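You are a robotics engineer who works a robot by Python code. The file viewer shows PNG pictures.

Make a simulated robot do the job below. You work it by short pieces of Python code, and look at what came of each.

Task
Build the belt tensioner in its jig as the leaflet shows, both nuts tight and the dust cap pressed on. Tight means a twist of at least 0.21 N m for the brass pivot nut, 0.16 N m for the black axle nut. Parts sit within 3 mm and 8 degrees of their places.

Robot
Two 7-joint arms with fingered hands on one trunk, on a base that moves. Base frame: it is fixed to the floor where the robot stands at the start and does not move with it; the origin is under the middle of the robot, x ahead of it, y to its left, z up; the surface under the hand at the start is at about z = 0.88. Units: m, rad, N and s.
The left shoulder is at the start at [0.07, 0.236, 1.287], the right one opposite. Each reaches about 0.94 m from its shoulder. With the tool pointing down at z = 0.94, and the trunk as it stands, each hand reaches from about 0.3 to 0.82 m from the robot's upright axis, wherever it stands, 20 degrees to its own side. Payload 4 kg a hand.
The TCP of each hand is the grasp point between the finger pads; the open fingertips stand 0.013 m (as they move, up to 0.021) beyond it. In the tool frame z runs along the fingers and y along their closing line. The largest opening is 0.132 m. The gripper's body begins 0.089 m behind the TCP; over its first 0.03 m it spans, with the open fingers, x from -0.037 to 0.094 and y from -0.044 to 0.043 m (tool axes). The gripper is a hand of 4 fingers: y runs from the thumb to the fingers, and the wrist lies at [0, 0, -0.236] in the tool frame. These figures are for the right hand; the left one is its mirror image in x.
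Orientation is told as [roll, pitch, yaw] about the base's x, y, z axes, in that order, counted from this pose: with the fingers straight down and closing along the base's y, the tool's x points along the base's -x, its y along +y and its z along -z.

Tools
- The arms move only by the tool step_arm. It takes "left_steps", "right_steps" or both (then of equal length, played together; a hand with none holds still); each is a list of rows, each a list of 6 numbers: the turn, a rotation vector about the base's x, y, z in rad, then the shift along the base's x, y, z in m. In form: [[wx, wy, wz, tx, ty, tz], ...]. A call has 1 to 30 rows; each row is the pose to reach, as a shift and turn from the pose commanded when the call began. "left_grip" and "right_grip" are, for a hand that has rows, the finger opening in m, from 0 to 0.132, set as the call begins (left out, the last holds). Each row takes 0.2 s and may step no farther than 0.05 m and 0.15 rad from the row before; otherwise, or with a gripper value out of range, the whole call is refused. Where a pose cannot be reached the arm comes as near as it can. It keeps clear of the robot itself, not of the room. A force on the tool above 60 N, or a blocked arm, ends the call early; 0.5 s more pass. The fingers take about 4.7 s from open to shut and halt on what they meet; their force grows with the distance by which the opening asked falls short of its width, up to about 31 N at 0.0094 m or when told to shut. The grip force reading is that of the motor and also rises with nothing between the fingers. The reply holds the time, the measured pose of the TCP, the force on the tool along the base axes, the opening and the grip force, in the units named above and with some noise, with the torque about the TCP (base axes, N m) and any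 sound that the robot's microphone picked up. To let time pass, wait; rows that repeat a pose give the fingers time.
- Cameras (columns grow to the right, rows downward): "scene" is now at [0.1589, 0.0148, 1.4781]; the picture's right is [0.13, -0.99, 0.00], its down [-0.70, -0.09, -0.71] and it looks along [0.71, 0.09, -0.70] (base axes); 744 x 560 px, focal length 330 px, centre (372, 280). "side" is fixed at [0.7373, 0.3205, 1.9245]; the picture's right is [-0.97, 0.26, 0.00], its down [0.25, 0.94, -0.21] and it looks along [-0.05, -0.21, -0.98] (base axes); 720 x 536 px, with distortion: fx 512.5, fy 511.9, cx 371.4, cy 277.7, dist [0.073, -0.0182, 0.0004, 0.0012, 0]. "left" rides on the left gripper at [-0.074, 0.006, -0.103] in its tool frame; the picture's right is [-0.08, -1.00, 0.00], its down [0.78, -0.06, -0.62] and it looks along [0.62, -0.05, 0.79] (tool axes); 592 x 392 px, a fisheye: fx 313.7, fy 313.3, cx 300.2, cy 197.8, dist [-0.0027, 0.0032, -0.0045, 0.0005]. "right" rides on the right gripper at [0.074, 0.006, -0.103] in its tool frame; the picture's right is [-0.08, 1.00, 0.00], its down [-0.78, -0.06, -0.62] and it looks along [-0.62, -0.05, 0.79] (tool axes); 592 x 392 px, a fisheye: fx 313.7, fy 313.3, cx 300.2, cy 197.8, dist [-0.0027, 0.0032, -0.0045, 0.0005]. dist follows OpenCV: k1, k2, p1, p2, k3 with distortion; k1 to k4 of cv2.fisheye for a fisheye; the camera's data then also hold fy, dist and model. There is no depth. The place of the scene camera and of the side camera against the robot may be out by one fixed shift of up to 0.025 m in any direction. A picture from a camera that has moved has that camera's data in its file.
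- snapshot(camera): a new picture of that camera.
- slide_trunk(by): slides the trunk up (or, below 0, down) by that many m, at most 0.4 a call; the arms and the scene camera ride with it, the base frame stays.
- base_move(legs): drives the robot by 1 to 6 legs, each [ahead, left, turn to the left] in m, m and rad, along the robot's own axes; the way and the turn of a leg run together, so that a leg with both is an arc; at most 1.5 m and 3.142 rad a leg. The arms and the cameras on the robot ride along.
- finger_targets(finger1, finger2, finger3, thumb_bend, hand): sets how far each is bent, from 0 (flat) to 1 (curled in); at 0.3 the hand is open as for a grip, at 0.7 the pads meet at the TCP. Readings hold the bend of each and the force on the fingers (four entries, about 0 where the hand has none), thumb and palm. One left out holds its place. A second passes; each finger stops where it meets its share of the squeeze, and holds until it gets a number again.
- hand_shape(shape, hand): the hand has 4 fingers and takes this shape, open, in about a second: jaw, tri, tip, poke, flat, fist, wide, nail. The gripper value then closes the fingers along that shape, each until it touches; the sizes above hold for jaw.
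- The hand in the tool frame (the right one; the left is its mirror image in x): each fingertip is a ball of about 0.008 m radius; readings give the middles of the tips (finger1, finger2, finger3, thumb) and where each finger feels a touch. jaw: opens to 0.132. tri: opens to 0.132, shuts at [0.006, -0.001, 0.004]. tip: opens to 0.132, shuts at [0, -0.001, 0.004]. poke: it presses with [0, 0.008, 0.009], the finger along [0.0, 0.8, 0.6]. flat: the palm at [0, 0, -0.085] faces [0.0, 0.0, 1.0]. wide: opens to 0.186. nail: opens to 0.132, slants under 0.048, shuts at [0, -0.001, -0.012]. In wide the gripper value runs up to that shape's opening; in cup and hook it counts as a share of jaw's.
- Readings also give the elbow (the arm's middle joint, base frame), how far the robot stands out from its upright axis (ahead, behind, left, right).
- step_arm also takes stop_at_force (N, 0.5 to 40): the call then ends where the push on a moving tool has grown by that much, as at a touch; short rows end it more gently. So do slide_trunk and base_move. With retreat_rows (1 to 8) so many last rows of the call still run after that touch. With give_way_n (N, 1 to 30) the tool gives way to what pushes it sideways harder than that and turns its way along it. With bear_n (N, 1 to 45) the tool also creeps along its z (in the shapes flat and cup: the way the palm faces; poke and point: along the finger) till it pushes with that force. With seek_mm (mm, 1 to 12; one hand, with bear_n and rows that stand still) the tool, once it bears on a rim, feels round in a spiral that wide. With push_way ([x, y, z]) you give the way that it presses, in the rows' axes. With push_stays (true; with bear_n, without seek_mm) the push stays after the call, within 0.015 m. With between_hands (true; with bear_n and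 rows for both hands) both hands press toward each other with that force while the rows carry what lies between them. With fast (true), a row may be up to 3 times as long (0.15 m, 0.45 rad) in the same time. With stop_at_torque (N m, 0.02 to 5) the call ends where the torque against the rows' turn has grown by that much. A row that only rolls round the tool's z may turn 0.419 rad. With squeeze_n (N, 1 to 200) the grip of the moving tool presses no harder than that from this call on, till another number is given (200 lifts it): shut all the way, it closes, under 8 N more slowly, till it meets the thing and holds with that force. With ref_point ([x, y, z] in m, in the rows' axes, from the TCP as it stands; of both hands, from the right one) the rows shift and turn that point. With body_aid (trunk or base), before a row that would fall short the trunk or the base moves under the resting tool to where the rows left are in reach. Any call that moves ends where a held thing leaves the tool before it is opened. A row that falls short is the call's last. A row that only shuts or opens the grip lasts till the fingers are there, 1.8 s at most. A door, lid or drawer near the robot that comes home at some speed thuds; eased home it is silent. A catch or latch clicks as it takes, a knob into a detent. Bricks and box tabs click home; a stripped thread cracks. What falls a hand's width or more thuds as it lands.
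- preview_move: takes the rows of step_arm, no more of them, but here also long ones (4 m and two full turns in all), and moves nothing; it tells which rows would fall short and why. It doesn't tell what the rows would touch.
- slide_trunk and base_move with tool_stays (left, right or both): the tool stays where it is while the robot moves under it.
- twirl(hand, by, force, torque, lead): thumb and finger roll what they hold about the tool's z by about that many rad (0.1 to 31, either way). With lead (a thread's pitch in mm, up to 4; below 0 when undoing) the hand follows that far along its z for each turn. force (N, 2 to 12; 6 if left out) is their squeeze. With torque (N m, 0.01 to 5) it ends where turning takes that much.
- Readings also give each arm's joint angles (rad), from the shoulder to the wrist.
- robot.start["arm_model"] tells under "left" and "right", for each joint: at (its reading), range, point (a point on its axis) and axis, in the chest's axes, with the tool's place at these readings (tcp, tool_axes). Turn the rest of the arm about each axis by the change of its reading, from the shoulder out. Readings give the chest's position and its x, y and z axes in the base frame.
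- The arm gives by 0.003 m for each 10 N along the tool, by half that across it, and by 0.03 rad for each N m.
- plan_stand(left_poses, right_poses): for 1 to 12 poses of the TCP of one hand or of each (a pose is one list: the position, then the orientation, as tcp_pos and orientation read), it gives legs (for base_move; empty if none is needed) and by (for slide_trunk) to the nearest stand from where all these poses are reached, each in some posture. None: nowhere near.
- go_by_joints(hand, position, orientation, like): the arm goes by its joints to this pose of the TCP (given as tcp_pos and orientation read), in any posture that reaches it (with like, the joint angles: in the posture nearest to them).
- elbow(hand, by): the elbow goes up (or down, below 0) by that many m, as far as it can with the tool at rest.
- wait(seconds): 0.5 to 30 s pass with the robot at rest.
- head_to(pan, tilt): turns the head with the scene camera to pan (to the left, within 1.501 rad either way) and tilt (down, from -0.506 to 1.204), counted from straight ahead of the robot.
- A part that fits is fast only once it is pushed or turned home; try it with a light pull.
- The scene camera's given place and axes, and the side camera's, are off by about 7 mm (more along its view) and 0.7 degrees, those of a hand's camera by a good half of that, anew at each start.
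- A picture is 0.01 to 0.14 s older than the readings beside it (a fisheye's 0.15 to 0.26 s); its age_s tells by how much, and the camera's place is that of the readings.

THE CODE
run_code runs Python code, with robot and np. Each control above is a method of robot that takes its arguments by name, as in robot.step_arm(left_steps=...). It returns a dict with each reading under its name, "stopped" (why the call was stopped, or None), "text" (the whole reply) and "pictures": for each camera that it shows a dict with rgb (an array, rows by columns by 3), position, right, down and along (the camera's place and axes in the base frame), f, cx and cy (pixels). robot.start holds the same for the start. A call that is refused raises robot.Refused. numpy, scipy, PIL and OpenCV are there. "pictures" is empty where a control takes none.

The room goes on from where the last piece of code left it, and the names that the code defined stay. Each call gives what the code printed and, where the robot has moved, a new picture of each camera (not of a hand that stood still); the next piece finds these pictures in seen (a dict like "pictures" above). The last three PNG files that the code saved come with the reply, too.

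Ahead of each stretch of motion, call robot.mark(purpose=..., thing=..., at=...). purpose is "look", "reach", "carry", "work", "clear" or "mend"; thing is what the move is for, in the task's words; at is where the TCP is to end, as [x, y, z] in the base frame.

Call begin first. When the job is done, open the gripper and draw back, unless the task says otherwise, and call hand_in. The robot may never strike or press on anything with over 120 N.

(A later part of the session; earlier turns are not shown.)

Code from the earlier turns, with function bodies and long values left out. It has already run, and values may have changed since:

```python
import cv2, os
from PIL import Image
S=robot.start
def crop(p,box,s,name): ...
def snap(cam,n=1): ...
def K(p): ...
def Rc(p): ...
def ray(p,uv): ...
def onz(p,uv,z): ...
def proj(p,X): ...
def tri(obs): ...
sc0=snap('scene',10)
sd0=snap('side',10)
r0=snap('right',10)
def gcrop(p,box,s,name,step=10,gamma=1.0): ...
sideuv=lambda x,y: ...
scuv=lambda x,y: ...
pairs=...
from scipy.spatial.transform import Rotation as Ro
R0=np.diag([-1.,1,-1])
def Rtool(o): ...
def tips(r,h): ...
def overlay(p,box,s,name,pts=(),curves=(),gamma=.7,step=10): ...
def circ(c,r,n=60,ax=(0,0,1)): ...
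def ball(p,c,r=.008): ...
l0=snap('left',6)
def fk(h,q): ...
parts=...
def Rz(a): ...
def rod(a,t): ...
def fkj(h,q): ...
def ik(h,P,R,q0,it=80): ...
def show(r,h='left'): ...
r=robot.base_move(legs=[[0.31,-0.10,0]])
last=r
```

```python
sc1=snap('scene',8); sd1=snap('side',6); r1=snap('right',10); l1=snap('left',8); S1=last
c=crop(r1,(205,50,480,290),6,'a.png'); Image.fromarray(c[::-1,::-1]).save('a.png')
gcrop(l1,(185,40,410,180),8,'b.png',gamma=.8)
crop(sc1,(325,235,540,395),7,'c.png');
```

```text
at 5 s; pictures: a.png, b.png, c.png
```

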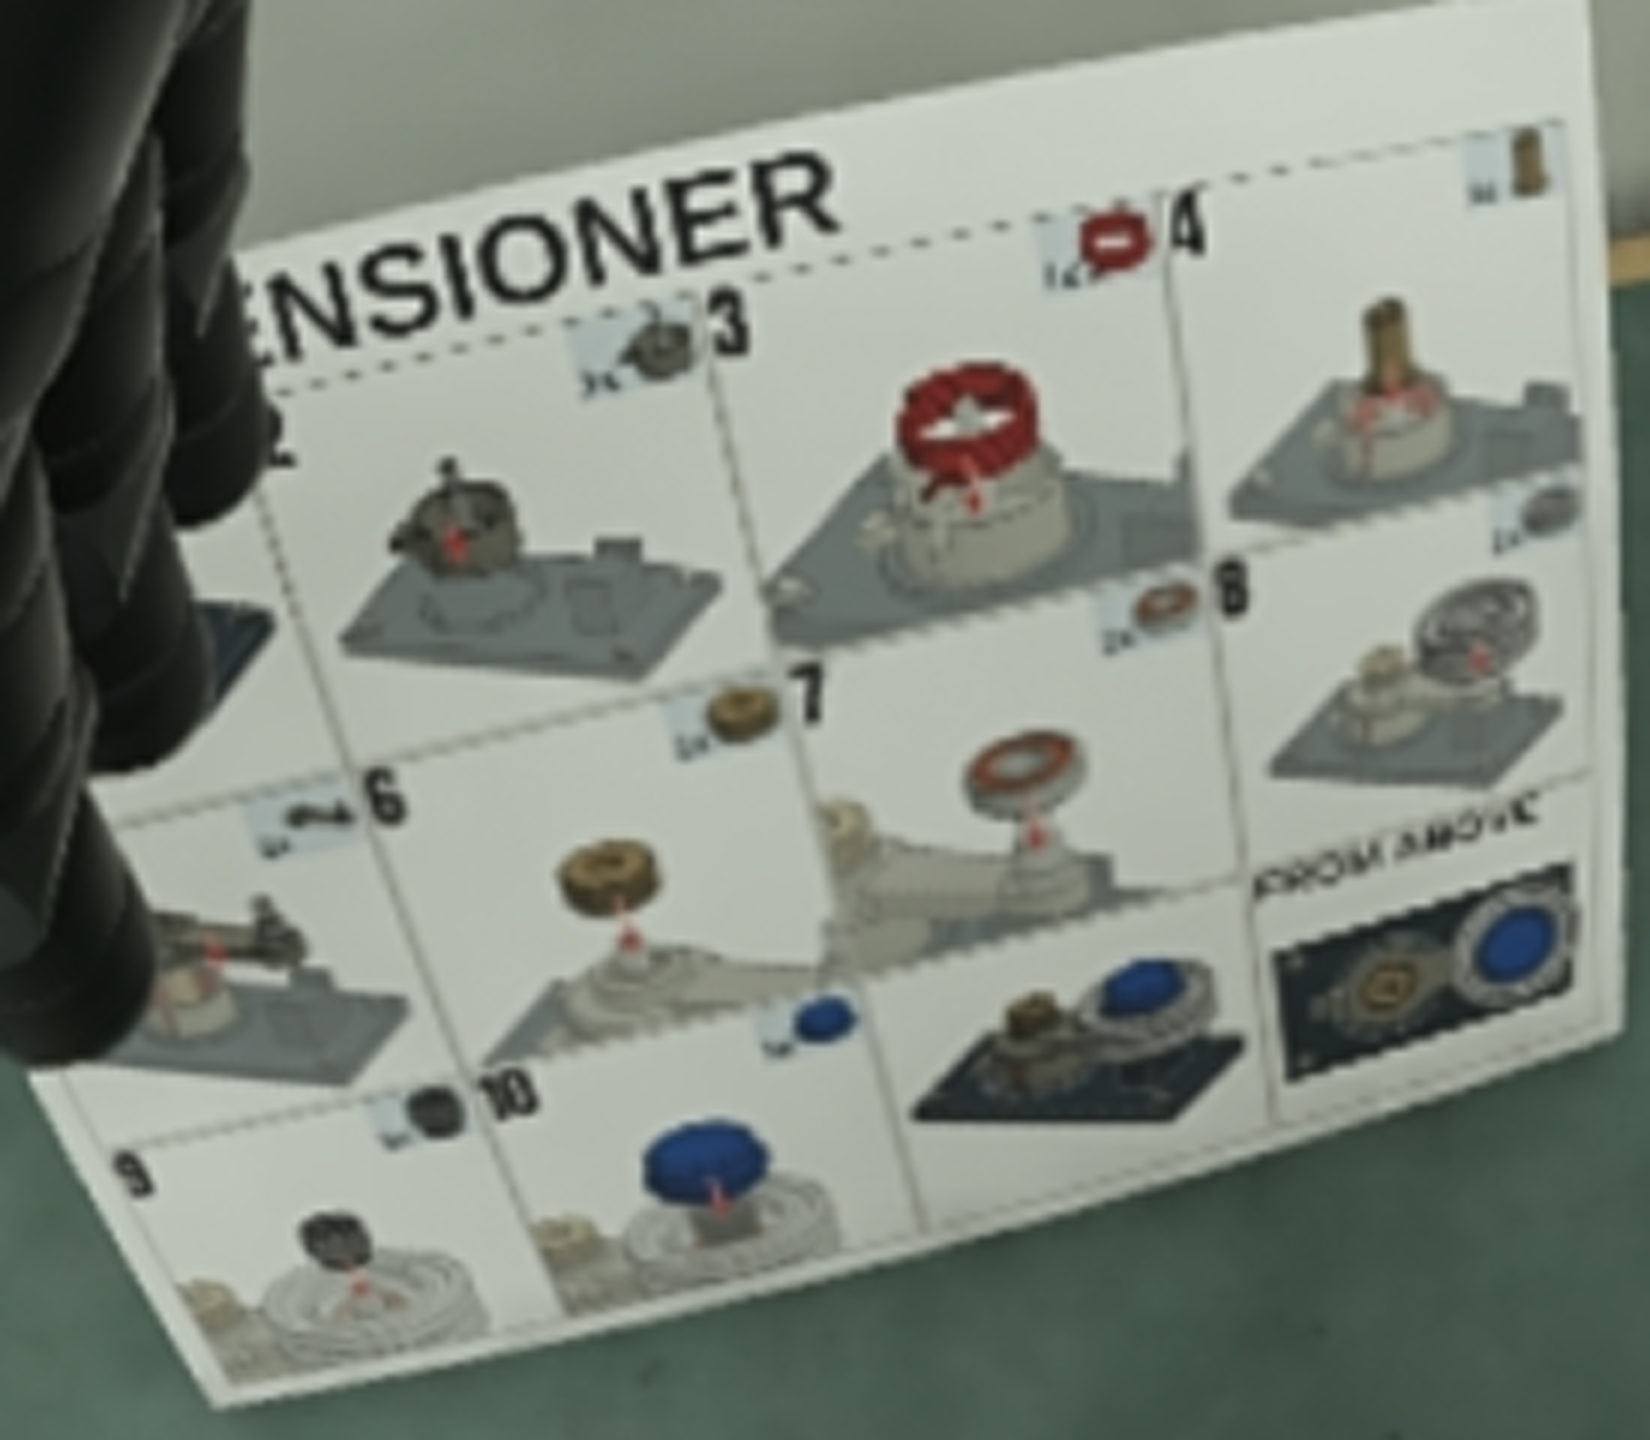

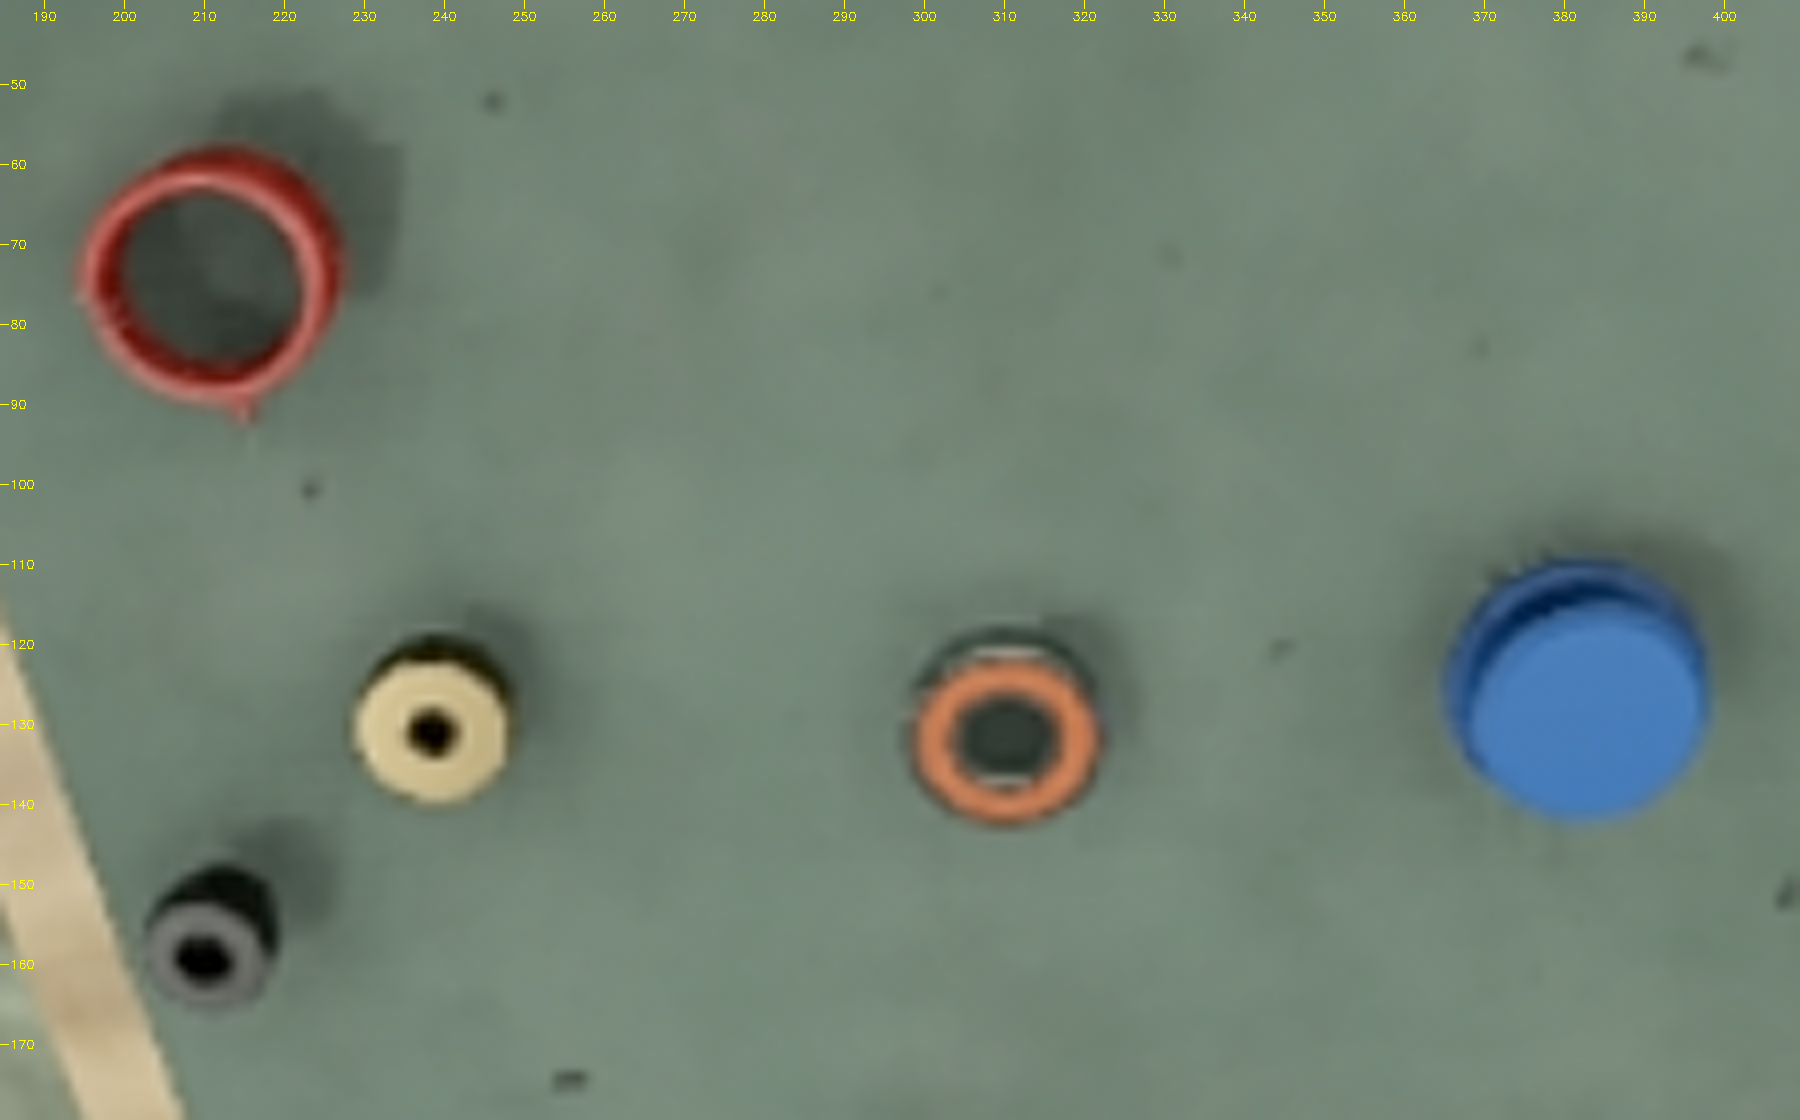

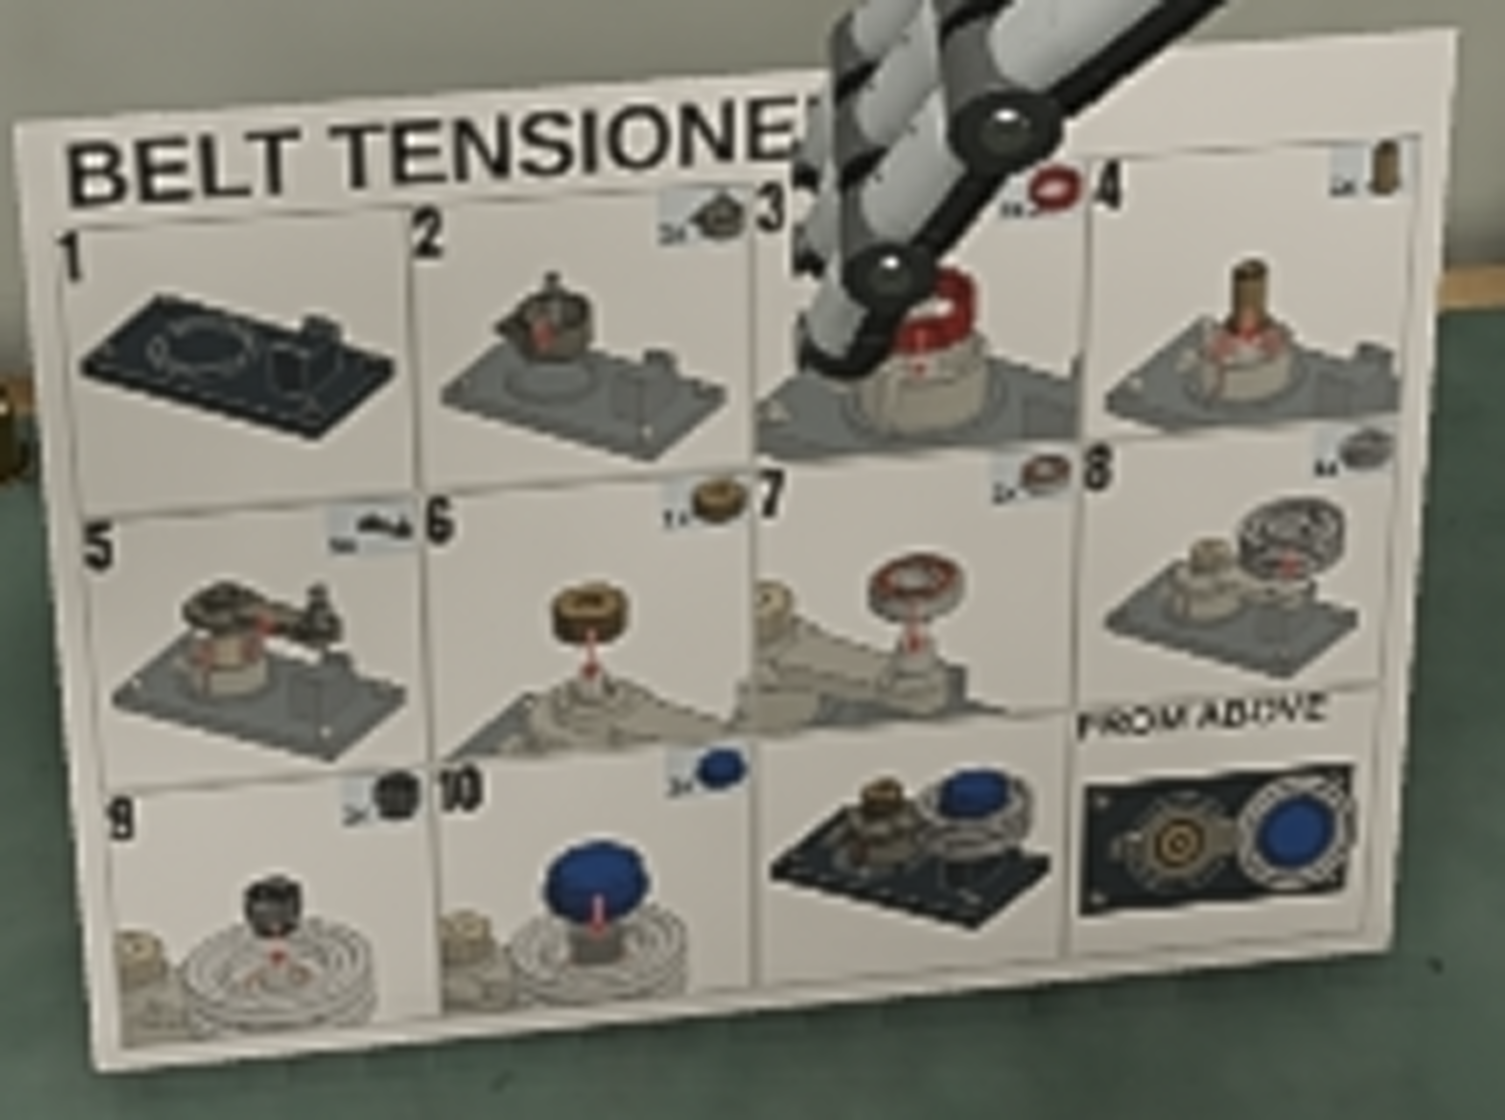

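```python
V={'sc0':('scene',sc0),'sc1':('scene',sc1),'sd0':('side',sd0),'r0':('right',r0),'r1':('right',r1),'l1':('left',l1)}
OBS=[]  # (view, point, uv, sigma)
def cuv(o,s): return lambda x,y:(o[0]+x/s-.5,o[1]+y/s-.5)
for k,(a,b) in pairs.items():
    if k in('spring',): continue
    OBS.append(('sd0',k,sideuv(*a),.5))
    if k!='dot2': OBS.append(('sc0',k,scuv(*b),.5))
f=cuv((185,40),8)
for k,a in {'brass':(433,732),'bear':(1007,741),'black':(205,958),'cap':(1588,714),'dot3':(310,489),'dot4':(1788,893),'dot6':(1697,57),'dot2':(570,1079)}.items(): OBS.append(('l1',k,f(*a),.5))
f=cuv((430,85),8)
for k,a in {'brass':(1102,333),'bear':(738,318),'dot3':(1082,483)}.items(): OBS.append(('r0',k,f(*a),.5))
OBS.append(('r0','dot4',(427.8,103.5),.7))
for k,a,b,c,d in [('sFR',(332.3,144),(260.8,195.5),(442.5,459),(555,107)),('sFL',(369,210.8),(366,169),(350.5,468.5),(474,106)),('sBL',(336.8,227),(374,206.3),(349,426.5),(477,68)),('sBR',(300.5,159.7),(276,229),(433,417.5),(552.5,72))]:
    OBS+= [('sd0',k,a,1),('r0',k,b,1),('sc1',k,c,1.5)]
    if k!='sFR': OBS.append(('l1',k,d,1.5))
for k,a in {'brass':(132,487.5),'bear':(194,495),'black':(81.5,517),'armhub':(282,329)}.items(): OBS.append(('sc1',k,a,1.5))
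for k,a in {'sBL':(428,6),'sBR':(323,27.5),'armhub':(511,128.5)}.items(): OBS.append(('r1',k,a,1.5))
CN=['scene','side','left','right']
CAL={c:np.zeros(6) for c in CN}; VOFF={}; PT={}; ZT=[.885]
def orth(p):
    u,s,vt=np.linalg.svd(Rc(p)); return u@vt
def app(p,x,v=None):
    R=orth(p); q=dict(p); q['position']=np.array(p['position'])+x[:3]@R
    R2=Ro.from_rotvec(x[3:6]).as_matrix()@R
    if v is not None: q['position']=q['position']+v[:3]; R2=R2@Ro.from_rotvec(v[3:]).as_matrix()
    q['right'],q['down'],q['along']=R2; return q
def cal(cam,p): return app(p,CAL[cam])
def view(n): return app(V[n][1],CAL[V[n][0]],VOFF.get(n))
def fproj(p,X):
    c=(np.array(X).reshape(-1,3)-p['position'])@Rc(p).T; m=p.get('model')
    if m=='fisheye':
        r=np.hypot(c[:,0],c[:,1])+1e-12;th=np.arctan2(r,c[:,2]);k=p['dist'];n=c[:,:2]*(th*(1+k[0]*th**2+k[1]*th**4+k[2]*th**6+k[3]*th**8)/r)[:,None]
    else:
        n=c[:,:2]/c[:,2:]
        if m:
            k=p['dist'];x,y=n.T;r2=x*x+y*y;g=1+k[0]*r2+k[1]*r2**2+k[4]*r2**3
            n=np.c_[x*g+2*k[2]*x*y+k[3]*(r2+2*x*x),y*g+k[2]*(r2+2*y*y)+2*k[3]*x*y]
    return n*[p['f'],p.get('fy',p['f'])]+[p['cx'],p['cy']]
FIX=[] # (cam, raw picture, X, uv, sigma) known points
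def BA(verbose=True,sv=(.0004,.001)):
    from scipy.sparse import lil_matrix
    names=sorted({o[1] for o in OBS}); vs=list(V)
    for k in names:
        if k not in PT:
            ob=[(view(o[0]),o[2]) for o in OBS if o[1]==k]
            PT[k]=onz(*ob[0],ZT[0]) if k.startswith('dot') else tri(ob)[0]
    ix={k:i for i,k in enumerate(names)}; isd=np.array([k.startswith('dot') for k in names])
    G={v:(np.array([ix[o[1]] for o in OBS if o[0]==v],int),np.array([o[2] for o in OBS if o[0]==v]).reshape(-1,2),np.array([o[3] for o in OBS if o[0]==v])) for v in vs}
    n0=25+6*len(vs)
    x0=np.r_[np.concatenate([CAL[c] for c in CN]),ZT[0],np.concatenate([VOFF.get(v,np.zeros(6)) for v in vs]),np.concatenate([PT[k] for k in names])]
    sg=np.r_[[.015]*3,[.01]*3,[.015]*3,[.01]*3,[.003]*3,[.005]*3,[.003]*3,[.005]*3]
    def res(x,det=False):
        X=x[n0:].reshape(-1,3);out=[];pid=[];D={}
        for j,v in enumerate(vs):
            c=CN.index(V[v][0]);p=app(V[v][1],x[6*c:6*c+6],x[25+6*j:31+6*j]);i,uv,s=G[v]
            e=fproj(p,X[i])-uv; D[v]=e; out.append((e/s[:,None]).ravel()); pid.append(np.repeat(i,2))
        out.append((X[isd,2]-x[24])/.0001); pid.append(np.where(isd)[0])
        nrob=sum(len(o) for o in out)
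        for cam,p,Xf,uv,s in FIX:
            c=CN.index(cam); out.append(((fproj(app(p,x[6*c:6*c+6]),Xf)-uv)/s).ravel())
        out+=[x[:24]/sg,[(x[24]-.88)/.015],x[25:n0]/np.tile([sv[0]]*3+[sv[1]]*3,len(vs))]
        r=np.concatenate(out)
        return (r,np.concatenate(pid),D) if det else r
    x=x0.copy()
    for it in range(8):
        r,pid,_=res(x,True);J=np.zeros((len(r),len(x)))
        for j in range(n0):
            d=x.copy();d[j]+=1e-6;J[:,j]=(res(d)-r)/1e-6
        for a in range(3):
            d=x.copy();d[n0+a::3]+=1e-6;g=(res(d)-r)/1e-6;J[np.arange(len(pid)),n0+3*pid+a]=g[:len(pid)]
        w=np.ones(len(r)); m=len(pid)-isd.sum()
        if it>1: w[:m]=1/np.sqrt(1+(r[:m]/2)**2)
        Jw=J*w[:,None];H=Jw.T@Jw+1e-3*np.eye(len(x));x=x-np.linalg.solve(H,Jw.T@(r*w))
    sd=np.sqrt(np.diag(np.linalg.inv(H)))
    for i,c in enumerate(CN): CAL[c]=x[6*i:6*i+6]
    ZT[0]=x[24]
    for j,v in enumerate(vs): VOFF[v]=x[25+6*j:31+6*j]
    for k in names: PT[k]=x[n0+3*ix[k]:n0+3*ix[k]+3]
    if verbose:
        for i,c in enumerate(CN): print(c,CAL[c],'+-',sd[6*i:6*i+6])
        print('table',ZT[0],sd[24]); D=res(x,True)[2]
        for v in vs: print(' ',v,len(D[v]),'med px',np.median(np.linalg.norm(D[v],axis=1)).round(2) if len(D[v]) else None,VOFF[v])
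BA()
for k in PT: print(k,PT[k])
def ortho(p,box,z,res=.001):
    x0,x1,y0,y1=box; xs=np.arange(x1,x0,-res); ys=np.arange(y1,y0,-res)
    X=np.stack(np.meshgrid(xs,ys,indexing='ij'),-1); X=np.c_[X.reshape(-1,2),np.full(X.shape[0]*X.shape[1],z)]
    u=fproj(p,X).reshape(len(xs),len(ys),2).astype(np.float32)
    return cv2.remap(p['rgb'],u[...,0],u[...,1],cv2.INTER_CUBIC)
B=(.4,1.1,-.45,.5)
Image.fromarray(np.r_[np.concatenate([ortho(view(v),B,ZT[0],.0015) for v in ('sc0','sc1','sd0')],1),np.concatenate([ortho(view(v),B,ZT[0],.0015) for v in ('r0','r1','l1')],1)]).save('a.png')
```

```text
scene [ 0.0042  0.0056  0.0119  0.0035 -0.0025 -0.0063] +- [0.0048 0.0042 0.0033 0.0042 0.0055 0.0037]
side [-0.0049  0.0091  0.0004  0.004  -0.0012  0.0004] +- [0.0076 0.0074 0.0037 0.0068 0.007  0.0036]
left [ 0.0026  0.0008 -0.0011  0.0009 -0.0015 -0.0059] +- [0.0025 0.0024 0.0024 0.0043 0.0039 0.0034]
right [ 0.0023 -0.0012  0.0001 -0.0031 -0.0025  0.0001] +- [0.0025 0.0025 0.0024 0.0043 0.0036 0.0029]
table 0.8831562480484516 0.002903386726325479
  sc0 15 med px 0.17 [-0.0001 -0.     -0.0001  0.0001 -0.0005 -0.    ]
  sc1 8 med px 0.68 [ 0.0001  0.      0.0001 -0.0002  0.0004  0.0001]
  sd0 20 med px 0.18 [ 0.  0. -0. -0. -0. -0.]
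  r0 8 med px 0.25 [ 0.     -0.0001 -0.0001  0.0003 -0.0001  0.    ]
  r1 3 med px 1.03 [-0.      0.0001  0.     -0.0004 -0.     -0.0001]
  l1 11 med px 0.2 [ 0.     -0.      0.      0.0002 -0.      0.0001]
armhub [0.9473 0.2    0.8989]
axle [0.8723 0.163  0.9227]
bear [0.5814 0.2415 0.8941]
black [0.527  0.4039 0.9043]
brass [0.5779 0.355  0.897 ]
bush [1.0614 0.1209 0.9216]
cap [0.6038 0.1291 0.906 ]
dot1 [0.8834 0.268  0.8832]
dot2 [0.4863 0.329  0.8832]
dot3 [0.6239 0.381  0.8832]
dot4 [0.5561 0.0671 0.8832]
dot5 [0.8873 0.1918 0.8832]
dot6 [0.7322 0.1261 0.8832]
hous_rim [0.8073 0.3575 0.9119]
pulley [0.9483 0.4365 0.9133]
sBL [ 0.7291 -0.0084  0.897 ]
sBR [ 0.7673 -0.1753  0.8966]
sFL [ 0.656  -0.0252  0.8954]
sFR [ 0.6926 -0.1911  0.8969]
stud [0.8065 0.3569 0.9401]
at 5 s; pictures: a.png
```

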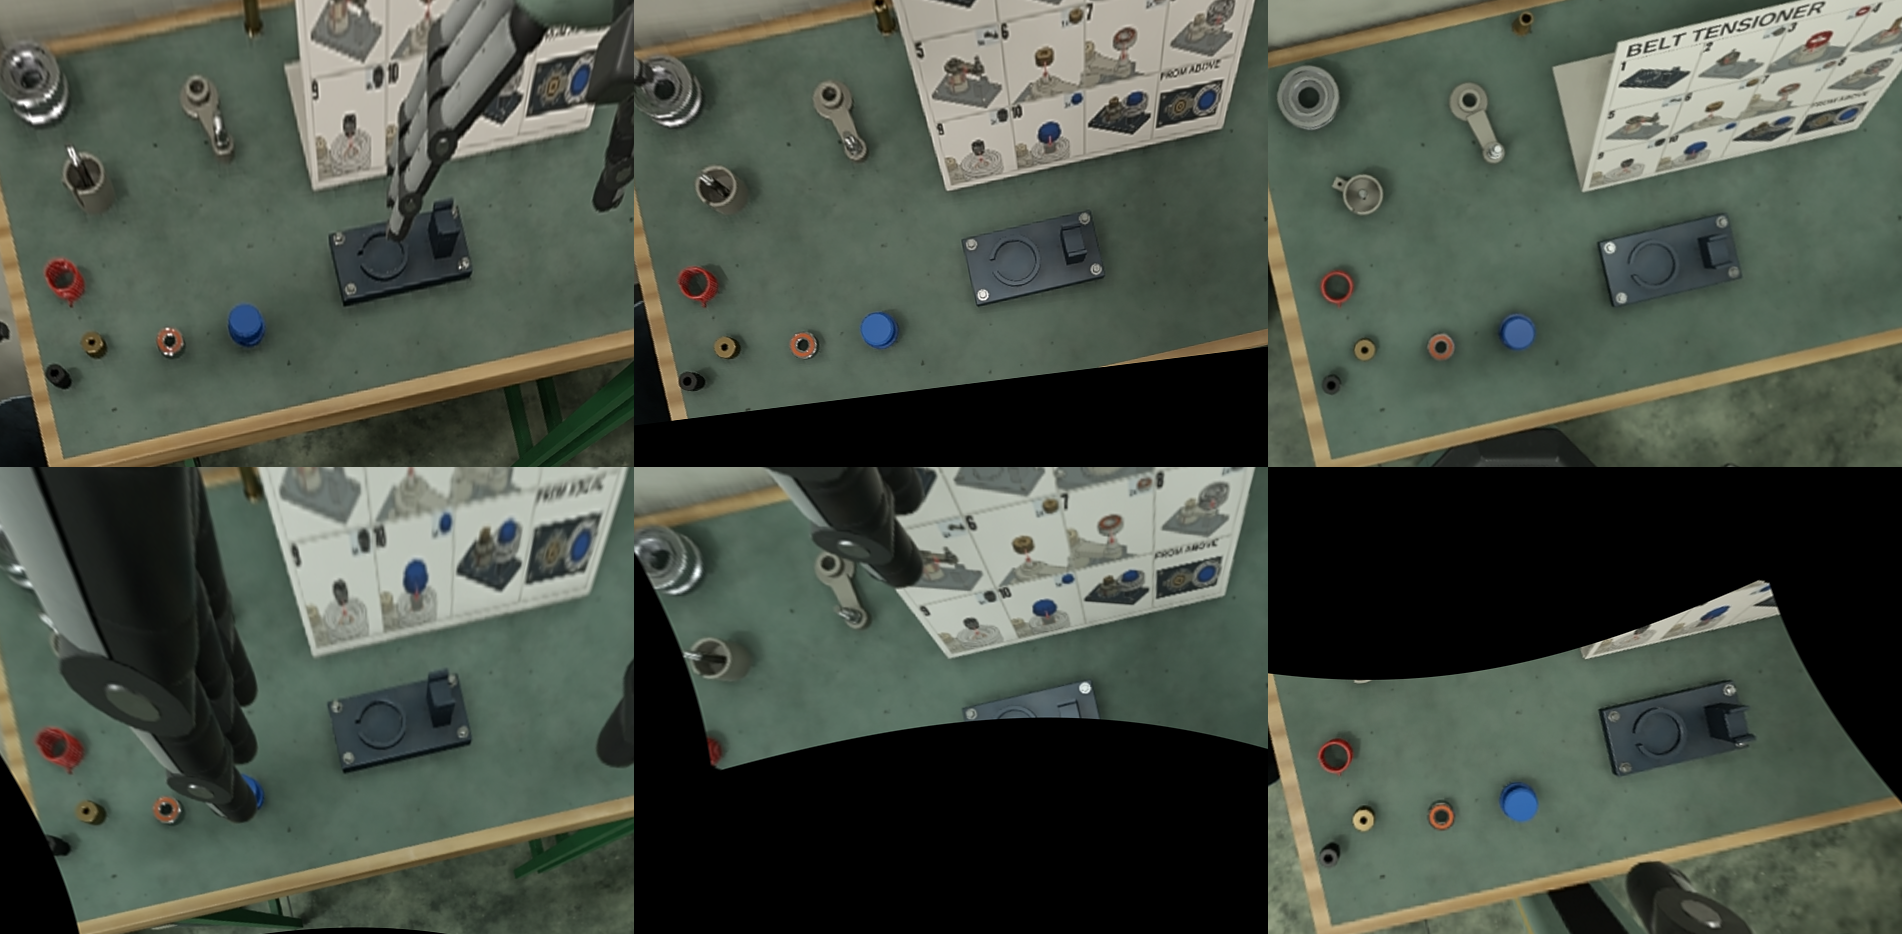

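```python
from scipy import ndimage as ndi
def dots(p,res=.0006,thr=.022):
    B=(.4,1.12,-.55,.5); o=ortho(p,B,ZT[0],res).astype(np.float32)
    g=np.log(o.mean(2)+1); s=cv2.GaussianBlur(o,(0,0),2)
    tab=(s[...,1]>1.08*s[...,0])&(s[...,1]>1.04*s[...,2])&(s[...,1]>45)&(s[...,1]<170)
    tab=ndi.binary_closing(tab,iterations=3); tab=ndi.distance_transform_edt(tab)>.008/res
    d=cv2.GaussianBlur(g,(0,0),.0035/res)-cv2.GaussianBlur(g,(0,0),.0014/res)
    m=(d==ndi.maximum_filter(d,21))&(d>thr)&tab; out=[]
    for i,j in zip(*np.where(m)):
        if min(i,j)<8 or i>d.shape[0]-9 or j>d.shape[1]-9: continue
        w=np.clip(d[i-8:i+9,j-8:j+9]-.5*d[i,j],0,None)
        if w[0].sum()+w[-1].sum()+w[:,0].sum()+w[:,-1].sum()>0: continue
        a,b=ndi.center_of_mass(w); X=np.array([B[1]-(i-8+a)*res,B[3]-(j-8+b)*res,ZT[0]])
        if X[0]*.974+X[1]*.225<.49 or -X[0]*.225+X[1]*.974>.30: continue
        out.append((X,fproj(p,X)[0]))
    return out
DET={}
def rematch(tol=.0025):
    global OBS
    OBS=[o for o in OBS if not o[1].startswith('dot')]
    for k in [k for k in PT if k.startswith('dot')]: del PT[k]
    cl=[]
    for v in V:
        p=view(v)
        if v not in DET: DET[v]=[u for X,u in dots(p)]
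        for u in DET[v]:
            X=onz(p,u,ZT[0]); best=None
            for c in cl:
                if np.linalg.norm(np.mean([a[0] for a in c],0)-X)<tol and v not in [a[1] for a in c]: best=c;break
            if best is None: cl.append([(X,v,u)])
            else: best.append((X,v,u))
    n=0
    for c in cl:
        if len(c)>=2:
            for X,v,u in c: OBS.append((v,f'dot{n}',u,max(.3,.0002*313/np.linalg.norm(X-V[v][1]['position']))))
            n+=1
    print(n,'dots',{v:len(DET[v]) for v in V})
rematch(); BA(False); rematch(.002); BA()
for k in PT:
    if not k.startswith('dot'): print(k,PT[k])
def tcp_of(h,p):
    # tool pose from the hand camera's given pose
    return None
for h,p,r in (('left',l0,S),('left',l1,S1),('right',r0,S),('right',r1,S1)):
    R=Rtool(r[h+'_orientation']); print(h,R.T@(p['position']-r[h+'_tcp_pos']),(orth(p)@R).ravel())
```

```text
65 dots {'sc0': 83, 'sc1': 66, 'sd0': 59, 'r0': 30, 'r1': 26, 'l1': 30}
62 dots {'sc0': 83, 'sc1': 66, 'sd0': 59, 'r0': 30, 'r1': 26, 'l1': 30}
scene [ 0.0038  0.0054  0.0106  0.0036 -0.0058 -0.0068] +- [0.0023 0.0023 0.0023 0.0013 0.0016 0.0014]
side [ 0.0022  0.0048 -0.      0.0064  0.0055 -0.0049] +- [0.0034 0.0028 0.0026 0.002  0.0027 0.002 ]
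left [ 0.0039 -0.0012 -0.001   0.0043  0.0001 -0.0082] +- [0.0022 0.0022 0.0021 0.0021 0.0018 0.0018]
right [ 0.0035 -0.0016 -0.0018 -0.0029  0.0011 -0.0004] +- [0.0022 0.0022 0.0021 0.0017 0.0017 0.0015]
table 0.8831520992040109 0.0022921090581042147
  sc0 63 med px 0.12 [-0.0002  0.0002  0.0001 -0.0003 -0.0005  0.0001]
  sc1 60 med px 0.08 [ 0.0002 -0.0002 -0.0001  0.0003  0.0004 -0.    ]
  sd0 68 med px 0.07 [-0.      0.     -0.     -0.      0.0001  0.    ]
  r0 35 med px 0.12 [ 0.     -0.0004 -0.0001  0.0014  0.      0.0002]
  r1 13 med px 0.19 [-0.0001  0.0005  0.0001 -0.0014 -0.0002 -0.0001]
  l1 35 med px 0.13 [ 0.     -0.0001  0.      0.0002 -0.0002  0.0003]
armhub [0.9473 0.1973 0.8999]
axle [0.8719 0.1604 0.9236]
bear [0.5815 0.2405 0.8938]
black [0.5277 0.403  0.9041]
brass [0.5783 0.354  0.8966]
bush [1.0616 0.1174 0.9225]
cap [0.6036 0.1281 0.906 ]
hous_rim [0.8077 0.3554 0.9123]
pulley [0.9495 0.4343 0.9134]
sBL [ 0.7284 -0.0095  0.8979]
sBR [ 0.7658 -0.1764  0.8981]
sFL [ 0.6552 -0.0265  0.8959]
sFR [ 0.6912 -0.1926  0.8984]
stud [0.8067 0.3548 0.9407]
left [-0.0737  0.0059 -0.1025] [-0.078  -0.997  -0.0034  0.7865 -0.0594 -0.6147  0.6126 -0.0506  0.7888]
left [-0.0735  0.0068 -0.1038] [-0.0775 -0.997   0.0018  0.785  -0.0621 -0.6164  0.6146 -0.0464  0.7875]
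right [ 0.0752  0.0057 -0.103 ] [-0.0776  0.997  -0.0018 -0.7847 -0.0622 -0.6167 -0.6149 -0.0464  0.7872]
right [ 0.0746  0.003  -0.101 ] [-0.0798  0.9968  0.0022 -0.7833 -0.0613 -0.6186 -0.6165 -0.0511  0.7857]
at 5 s; pictures: none, as the robot has not moved
```

```python
from scipy.spatial.transform import Slerp
CH=np.array(S1['chest position'])
CMD={h:(np.array(S1[h+'_tcp_pos']),R0.copy()) for h in('left','right')}
def Ry(yaw_deg,tilt_deg=0): return Rz(np.radians(yaw_deg))@Ro.from_rotvec([0,np.radians(tilt_deg),0]).as_matrix()@R0
def eul(R): return Ro.from_matrix(R@R0.T).as_euler('xyz')
def rows_to(h,wps,v=.04,w=.13,blend=True,hold=0,nmin=1):
    P0,Q0=CMD[h]; Ps=[P0];Qs=[Q0]
    for P,Q in wps: Ps.append(np.array(P,float));Qs.append(Qs[-1] if Q is None else Q)
    Ps=np.array(Ps);ro=Ro.from_matrix(Qs)
    L=[max(np.linalg.norm(Ps[i+1]-Ps[i])/v,(ro[i+1]*ro[i].inv()).magnitude()/w,1e-3) for i in range(len(wps))]
    t=np.r_[0,np.cumsum(L)]; n=max(nmin,int(np.ceil(t[-1]))+(1 if t[-1]>2 else 0))
    wt=np.ones(n)
    if n>3: wt[0]=wt[-1]=.5
    s=np.clip(np.cumsum(wt)/wt.sum()*t[-1],0,t[-1]); sl=Slerp(t,ro)
    rows=[list(np.r_[(sl(x)*ro[0].inv()).as_rotvec(),[np.interp(x,t,Ps[:,k]) for k in range(3)]-P0]) for x in s]
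    rows=[[float(a) for a in r] for r in rows]
    return rows+[rows[-1]]*hold,(Ps[-1],Qs[-1])
LOG=[]
def move(h,wps,grip=None,v=.04,w=.13,hold=0,nmin=1,quiet=False,**kw):
    global last
    rows,end=rows_to(h,wps,v,w,hold=hold,nmin=nmin)
    a={h+'_steps':rows}
    if grip is not None: a[h+'_grip']=grip
    r=robot.step_arm(**a,**kw); last=r; LOG.append(r)
    if r['stopped'] or 'bear_n' in kw or 'give_way_n' in kw: CMD[h]=(np.array(r[h+'_tcp_pos']),end[1])
    else: CMD[h]=end
    if not quiet: show(r,h); print('   cmd',CMD[h][0],eul(CMD[h][1]))
    return r
def prev(h,wps,**k):
    rows,_=rows_to(h,wps,**k); print(len(rows),robot.preview_move(**{h+'_steps':rows})['text'])
PR=(np.array([.635,-.365,.975]),Ry(68,-14))
print(PR[1][:,2]); prev('right',[PR])
Ph=np.array([.807,.355,.99]);Qh=Ry(67)
q,e,m,pts=ik('left',Ph-CH,Qh,[1.6,1.1,-1.9,1.7,-1.2,0,-1.5]);print(q,e,m);qh=q
for s in np.linspace(0,1,9):
    P,R,pts,J=fkj('left',np.array(S1['left_joint angles'])*(1-s)+s*q);print(P+CH,R[:,2],pts[3]+CH)
prev('left',[(Ph,Qh),([.807,.355,.91],None),([.807,.355,.97],None),([.70,-.08,.95],Ry(103))],v=.06,w=.2)
```

```text
[ 0.0906  0.2243 -0.9703]
11 every row is in reach
right fingertips at the last pose, as now bent (base frame): [[0.556, -0.359, 0.965], [0.565, -0.338, 0.97], [0.573, -0.317, 0.976], [0.703, -0.394, 0.971]]
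[ 1.662   1.1449 -1.9714  1.6074 -1.2544  0.0284 -1.5131] 3.8500424243115766e-16 0.21165157838405024
[0.7228 0.27   1.2406] [ 0.0027  0.0017 -1.    ] [0.4554 0.3802 1.6252]
[0.7227 0.3434 1.2354] [ 0.1091 -0.0639 -0.992 ] [0.4026 0.4193 1.5897]
[0.7146 0.3921 1.2032] [ 0.177  -0.1349 -0.9749] [0.3691 0.45   1.5388]
[0.7111 0.4103 1.1517] [ 0.2038 -0.2093 -0.9564] [0.3591 0.4713 1.4814]
[0.7178 0.4008 1.0943] [ 0.1904 -0.2745 -0.9426] [0.3729 0.4826 1.4276]
[0.7331 0.3745 1.0431] [ 0.143  -0.3081 -0.9406] [0.4067 0.4842 1.3865]
[0.7535 0.3475 1.0055] [ 0.078  -0.2845 -0.9555] [0.4537 0.4769 1.365 ]
[0.7775 0.3368 0.9859] [ 0.0213 -0.1835 -0.9828] [0.5052 0.462  1.3665]
[0.807 0.355 0.99 ] [ 0. -0. -1.] [0.5522 0.4407 1.391 ]
17 left hand would fall short: row 13, 14, 15, 16, 17 (row 13: joint 1, 2 at its end (1 is at the shoulder); short by 0.021 m and 0.035 rad; another posture of the arm reaches the last pose; with body_aid the robot looks for a place from which the rows are in reach)
left fingertips at the last pose, as now bent (base frame): [[0.62, -0.076, 0.947], [0.625, -0.098, 0.947], [0.63, -0.12, 0.947], [0.771, -0.064, 0.948]]
at 5 s; pictures: scene, side
```

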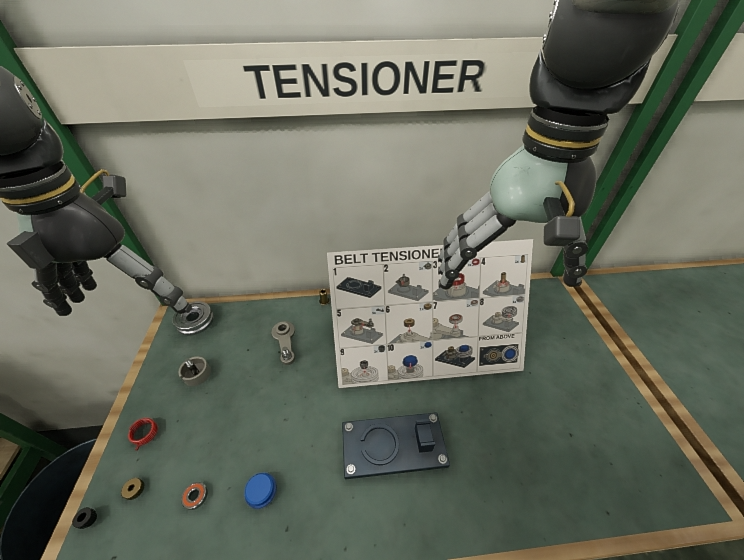

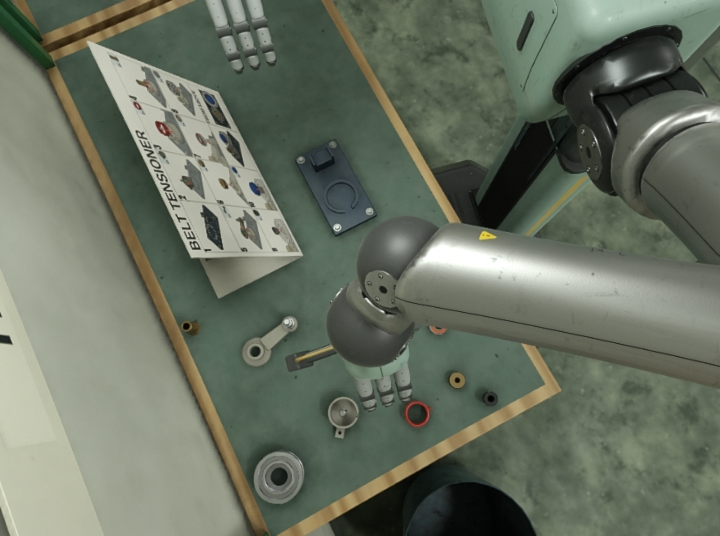

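```python
robot.mark(purpose='clear',thing='jig',at=list(PR[0]))
move('right',[PR])
robot.mark(purpose='reach',thing='spring housing of the tensioner',at=[.807,.355,.915])
r=robot.go_by_joints(hand='left',position=[float(a) for a in Ph],orientation=[float(a) for a in eul(Qh)],like=[float(a) for a in qh]); show(r); last=r
CMD['left']=(Ph.copy(),Qh.copy()); print(r['chest position'])
```

```text
t 7.6 stopped: None
   tcp_pos [0.6342, -0.3672, 0.9757]
   orientation [-0.002, -0.239, 1.188]
   contact_force [0.1, 0.2, -0.3]
   wrist_torque [-0.03, 0.01, 0.02]
   finger_gap 0.1317
   gripper_force 0.1
   finger forces [0.0, 0.1, 0.1, 0.1, 0.0, 0.0]
   fingertips [[0.0228, 0.0741, 0.0047], [0.0003, 0.0741, 0.0053], [-0.023, 0.0742, 0.005], [0.0004, -0.0749, 0.0044]]
   joint angles [1.679, 1.368, -2.162, 2.421, -0.97, -0.29, -0.281]
  * right joints allow a turn about the tool's z of [3.142, -2.618]
   cmd [ 0.635 -0.365  0.975] [ 0.     -0.2443  1.1868]
t 12.7 stopped: None
   tcp_pos [0.8078, 0.356, 0.9902]
   orientation [0.003, 0.0, 1.166]
   contact_force [0.2, -0.2, -0.2]
   wrist_torque [0.02, -0.02, 0.03]
   finger_gap 0.1317
   gripper_force 0.2
   finger forces [0.0, 0.1, 0.0, 0.1, 0.0, 0.0]
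   fingertips [[-0.0232, 0.0738, 0.0051], [-0.0005, 0.0737, 0.0048], [0.0233, 0.0738, 0.0047], [0.0004, -0.0763, 0.0034]]
   joint angles [1.623, 1.15, -1.909, 1.606, -1.281, 0.01, -1.525]
[0.3143, -0.0989, 1.3877]
at 13 s; pictures: scene, right, left, side
```

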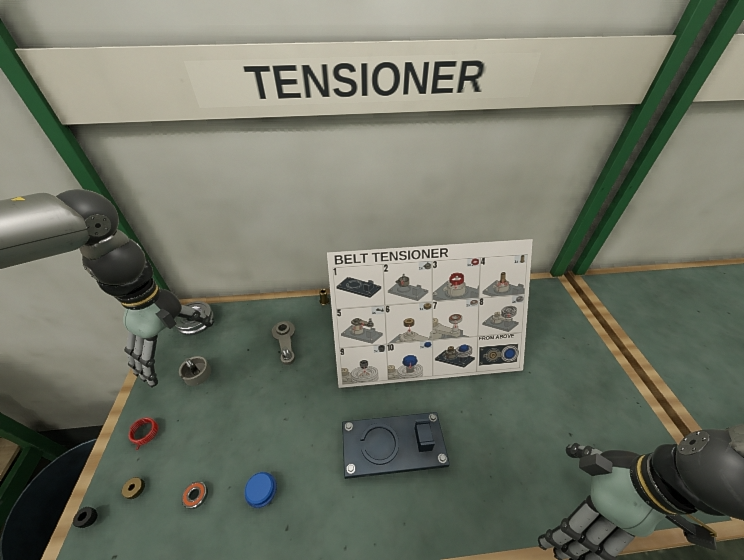

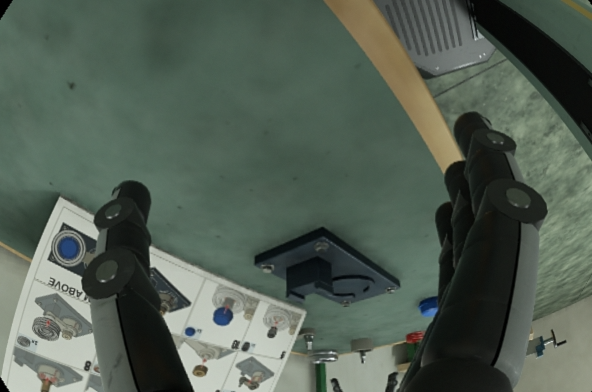

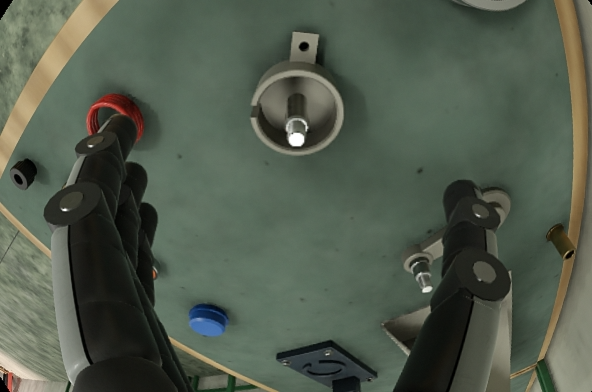

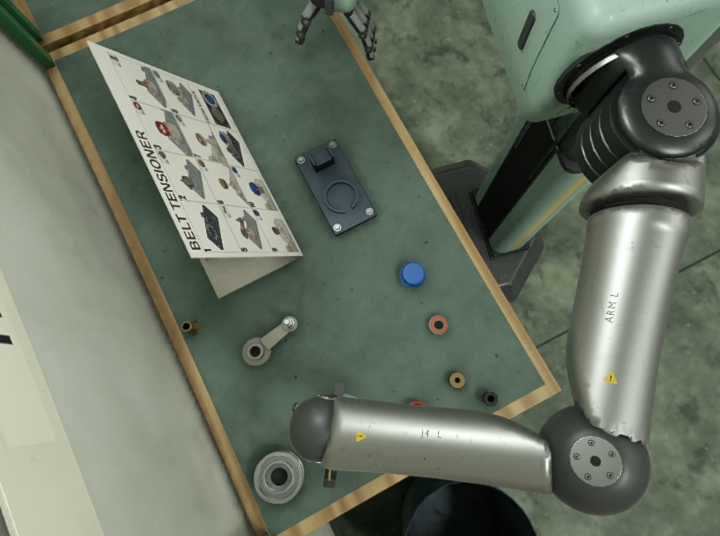

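```python
def addview(n,cam,k=5):
    V[n]=(cam,snap(cam,k)); return view(n)
addview('l2','left'); addview('r2','right')
print(V['l2'][1]['position'],seen['left']['position'],V['r2'][1]['position'],seen['right']['position'],last['pictures'].keys())
rematch(.003); BA(False); rematch(.002); BA()
p=view('l2')
a=overlay(p,(235,20,360,165),8,'a.png',pts=[PT['stud'],PT['hous_rim']],curves=[circ(PT['hous_rim'],.03),circ([*PT['hous_rim'][:2],ZT[0]],.03)])
gcrop(p,(390,170,592,310),7,'b.png',gamma=.7)
c=gcrop(view('r2'),(245,215,450,375),7,None,gamma=.6);Image.fromarray(c[::-1,::-1]).save('c.png')
```

```text
[0.8311 0.4272 1.0933] [0.8311 0.4272 1.0933] [ 0.5916 -0.4539  1.0577] [ 0.5916 -0.4539  1.0577] dict_keys([])
66 dots {'sc0': 83, 'sc1': 66, 'sd0': 59, 'r0': 30, 'r1': 26, 'l1': 30, 'l2': 30, 'r2': 19}
66 dots {'sc0': 83, 'sc1': 66, 'sd0': 59, 'r0': 30, 'r1': 26, 'l1': 30, 'l2': 30, 'r2': 19}
scene [ 0.0031  0.0064  0.0116  0.0034 -0.0062 -0.0072] +- [0.001  0.0016 0.0016 0.0012 0.0013 0.0011]
side [ 0.0041  0.0038  0.0012  0.0077  0.007  -0.0057] +- [0.0024 0.0019 0.0023 0.0018 0.0024 0.0016]
left [ 0.0035 -0.0016  0.0009  0.003   0.0011 -0.0084] +- [0.0007 0.0013 0.0016 0.0011 0.0012 0.0011]
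right [ 0.0039 -0.0017 -0.0009 -0.0044  0.0007 -0.0007] +- [0.0008 0.0014 0.0015 0.0012 0.0012 0.001 ]
table 0.8825025976401007 0.0018748580319764905
  sc0 63 med px 0.12 [-0.0001  0.0002  0.     -0.0003 -0.0003  0.0001]
  sc1 64 med px 0.1 [ 0.0001 -0.0002 -0.0001  0.0003  0.0003  0.    ]
  sd0 69 med px 0.08 [-0.      0.     -0.     -0.0001  0.0001  0.    ]
  r0 35 med px 0.13 [ 0.     -0.0003 -0.0001  0.0018  0.0005  0.0003]
  r1 27 med px 0.12 [-0.0002  0.0005  0.0005 -0.0018 -0.0003 -0.0007]
  l1 36 med px 0.18 [ 0.0002 -0.0002  0.0005  0.001  -0.0004 -0.    ]
  l2 28 med px 0.11 [-0.0002 -0.0001 -0.0006 -0.0006 -0.0007  0.0003]
  r2 17 med px 0.07 [ 0.0002  0.0002 -0.0003  0.0003 -0.0002  0.0004]
at 13 s; pictures: a.png, b.png, c.png
```

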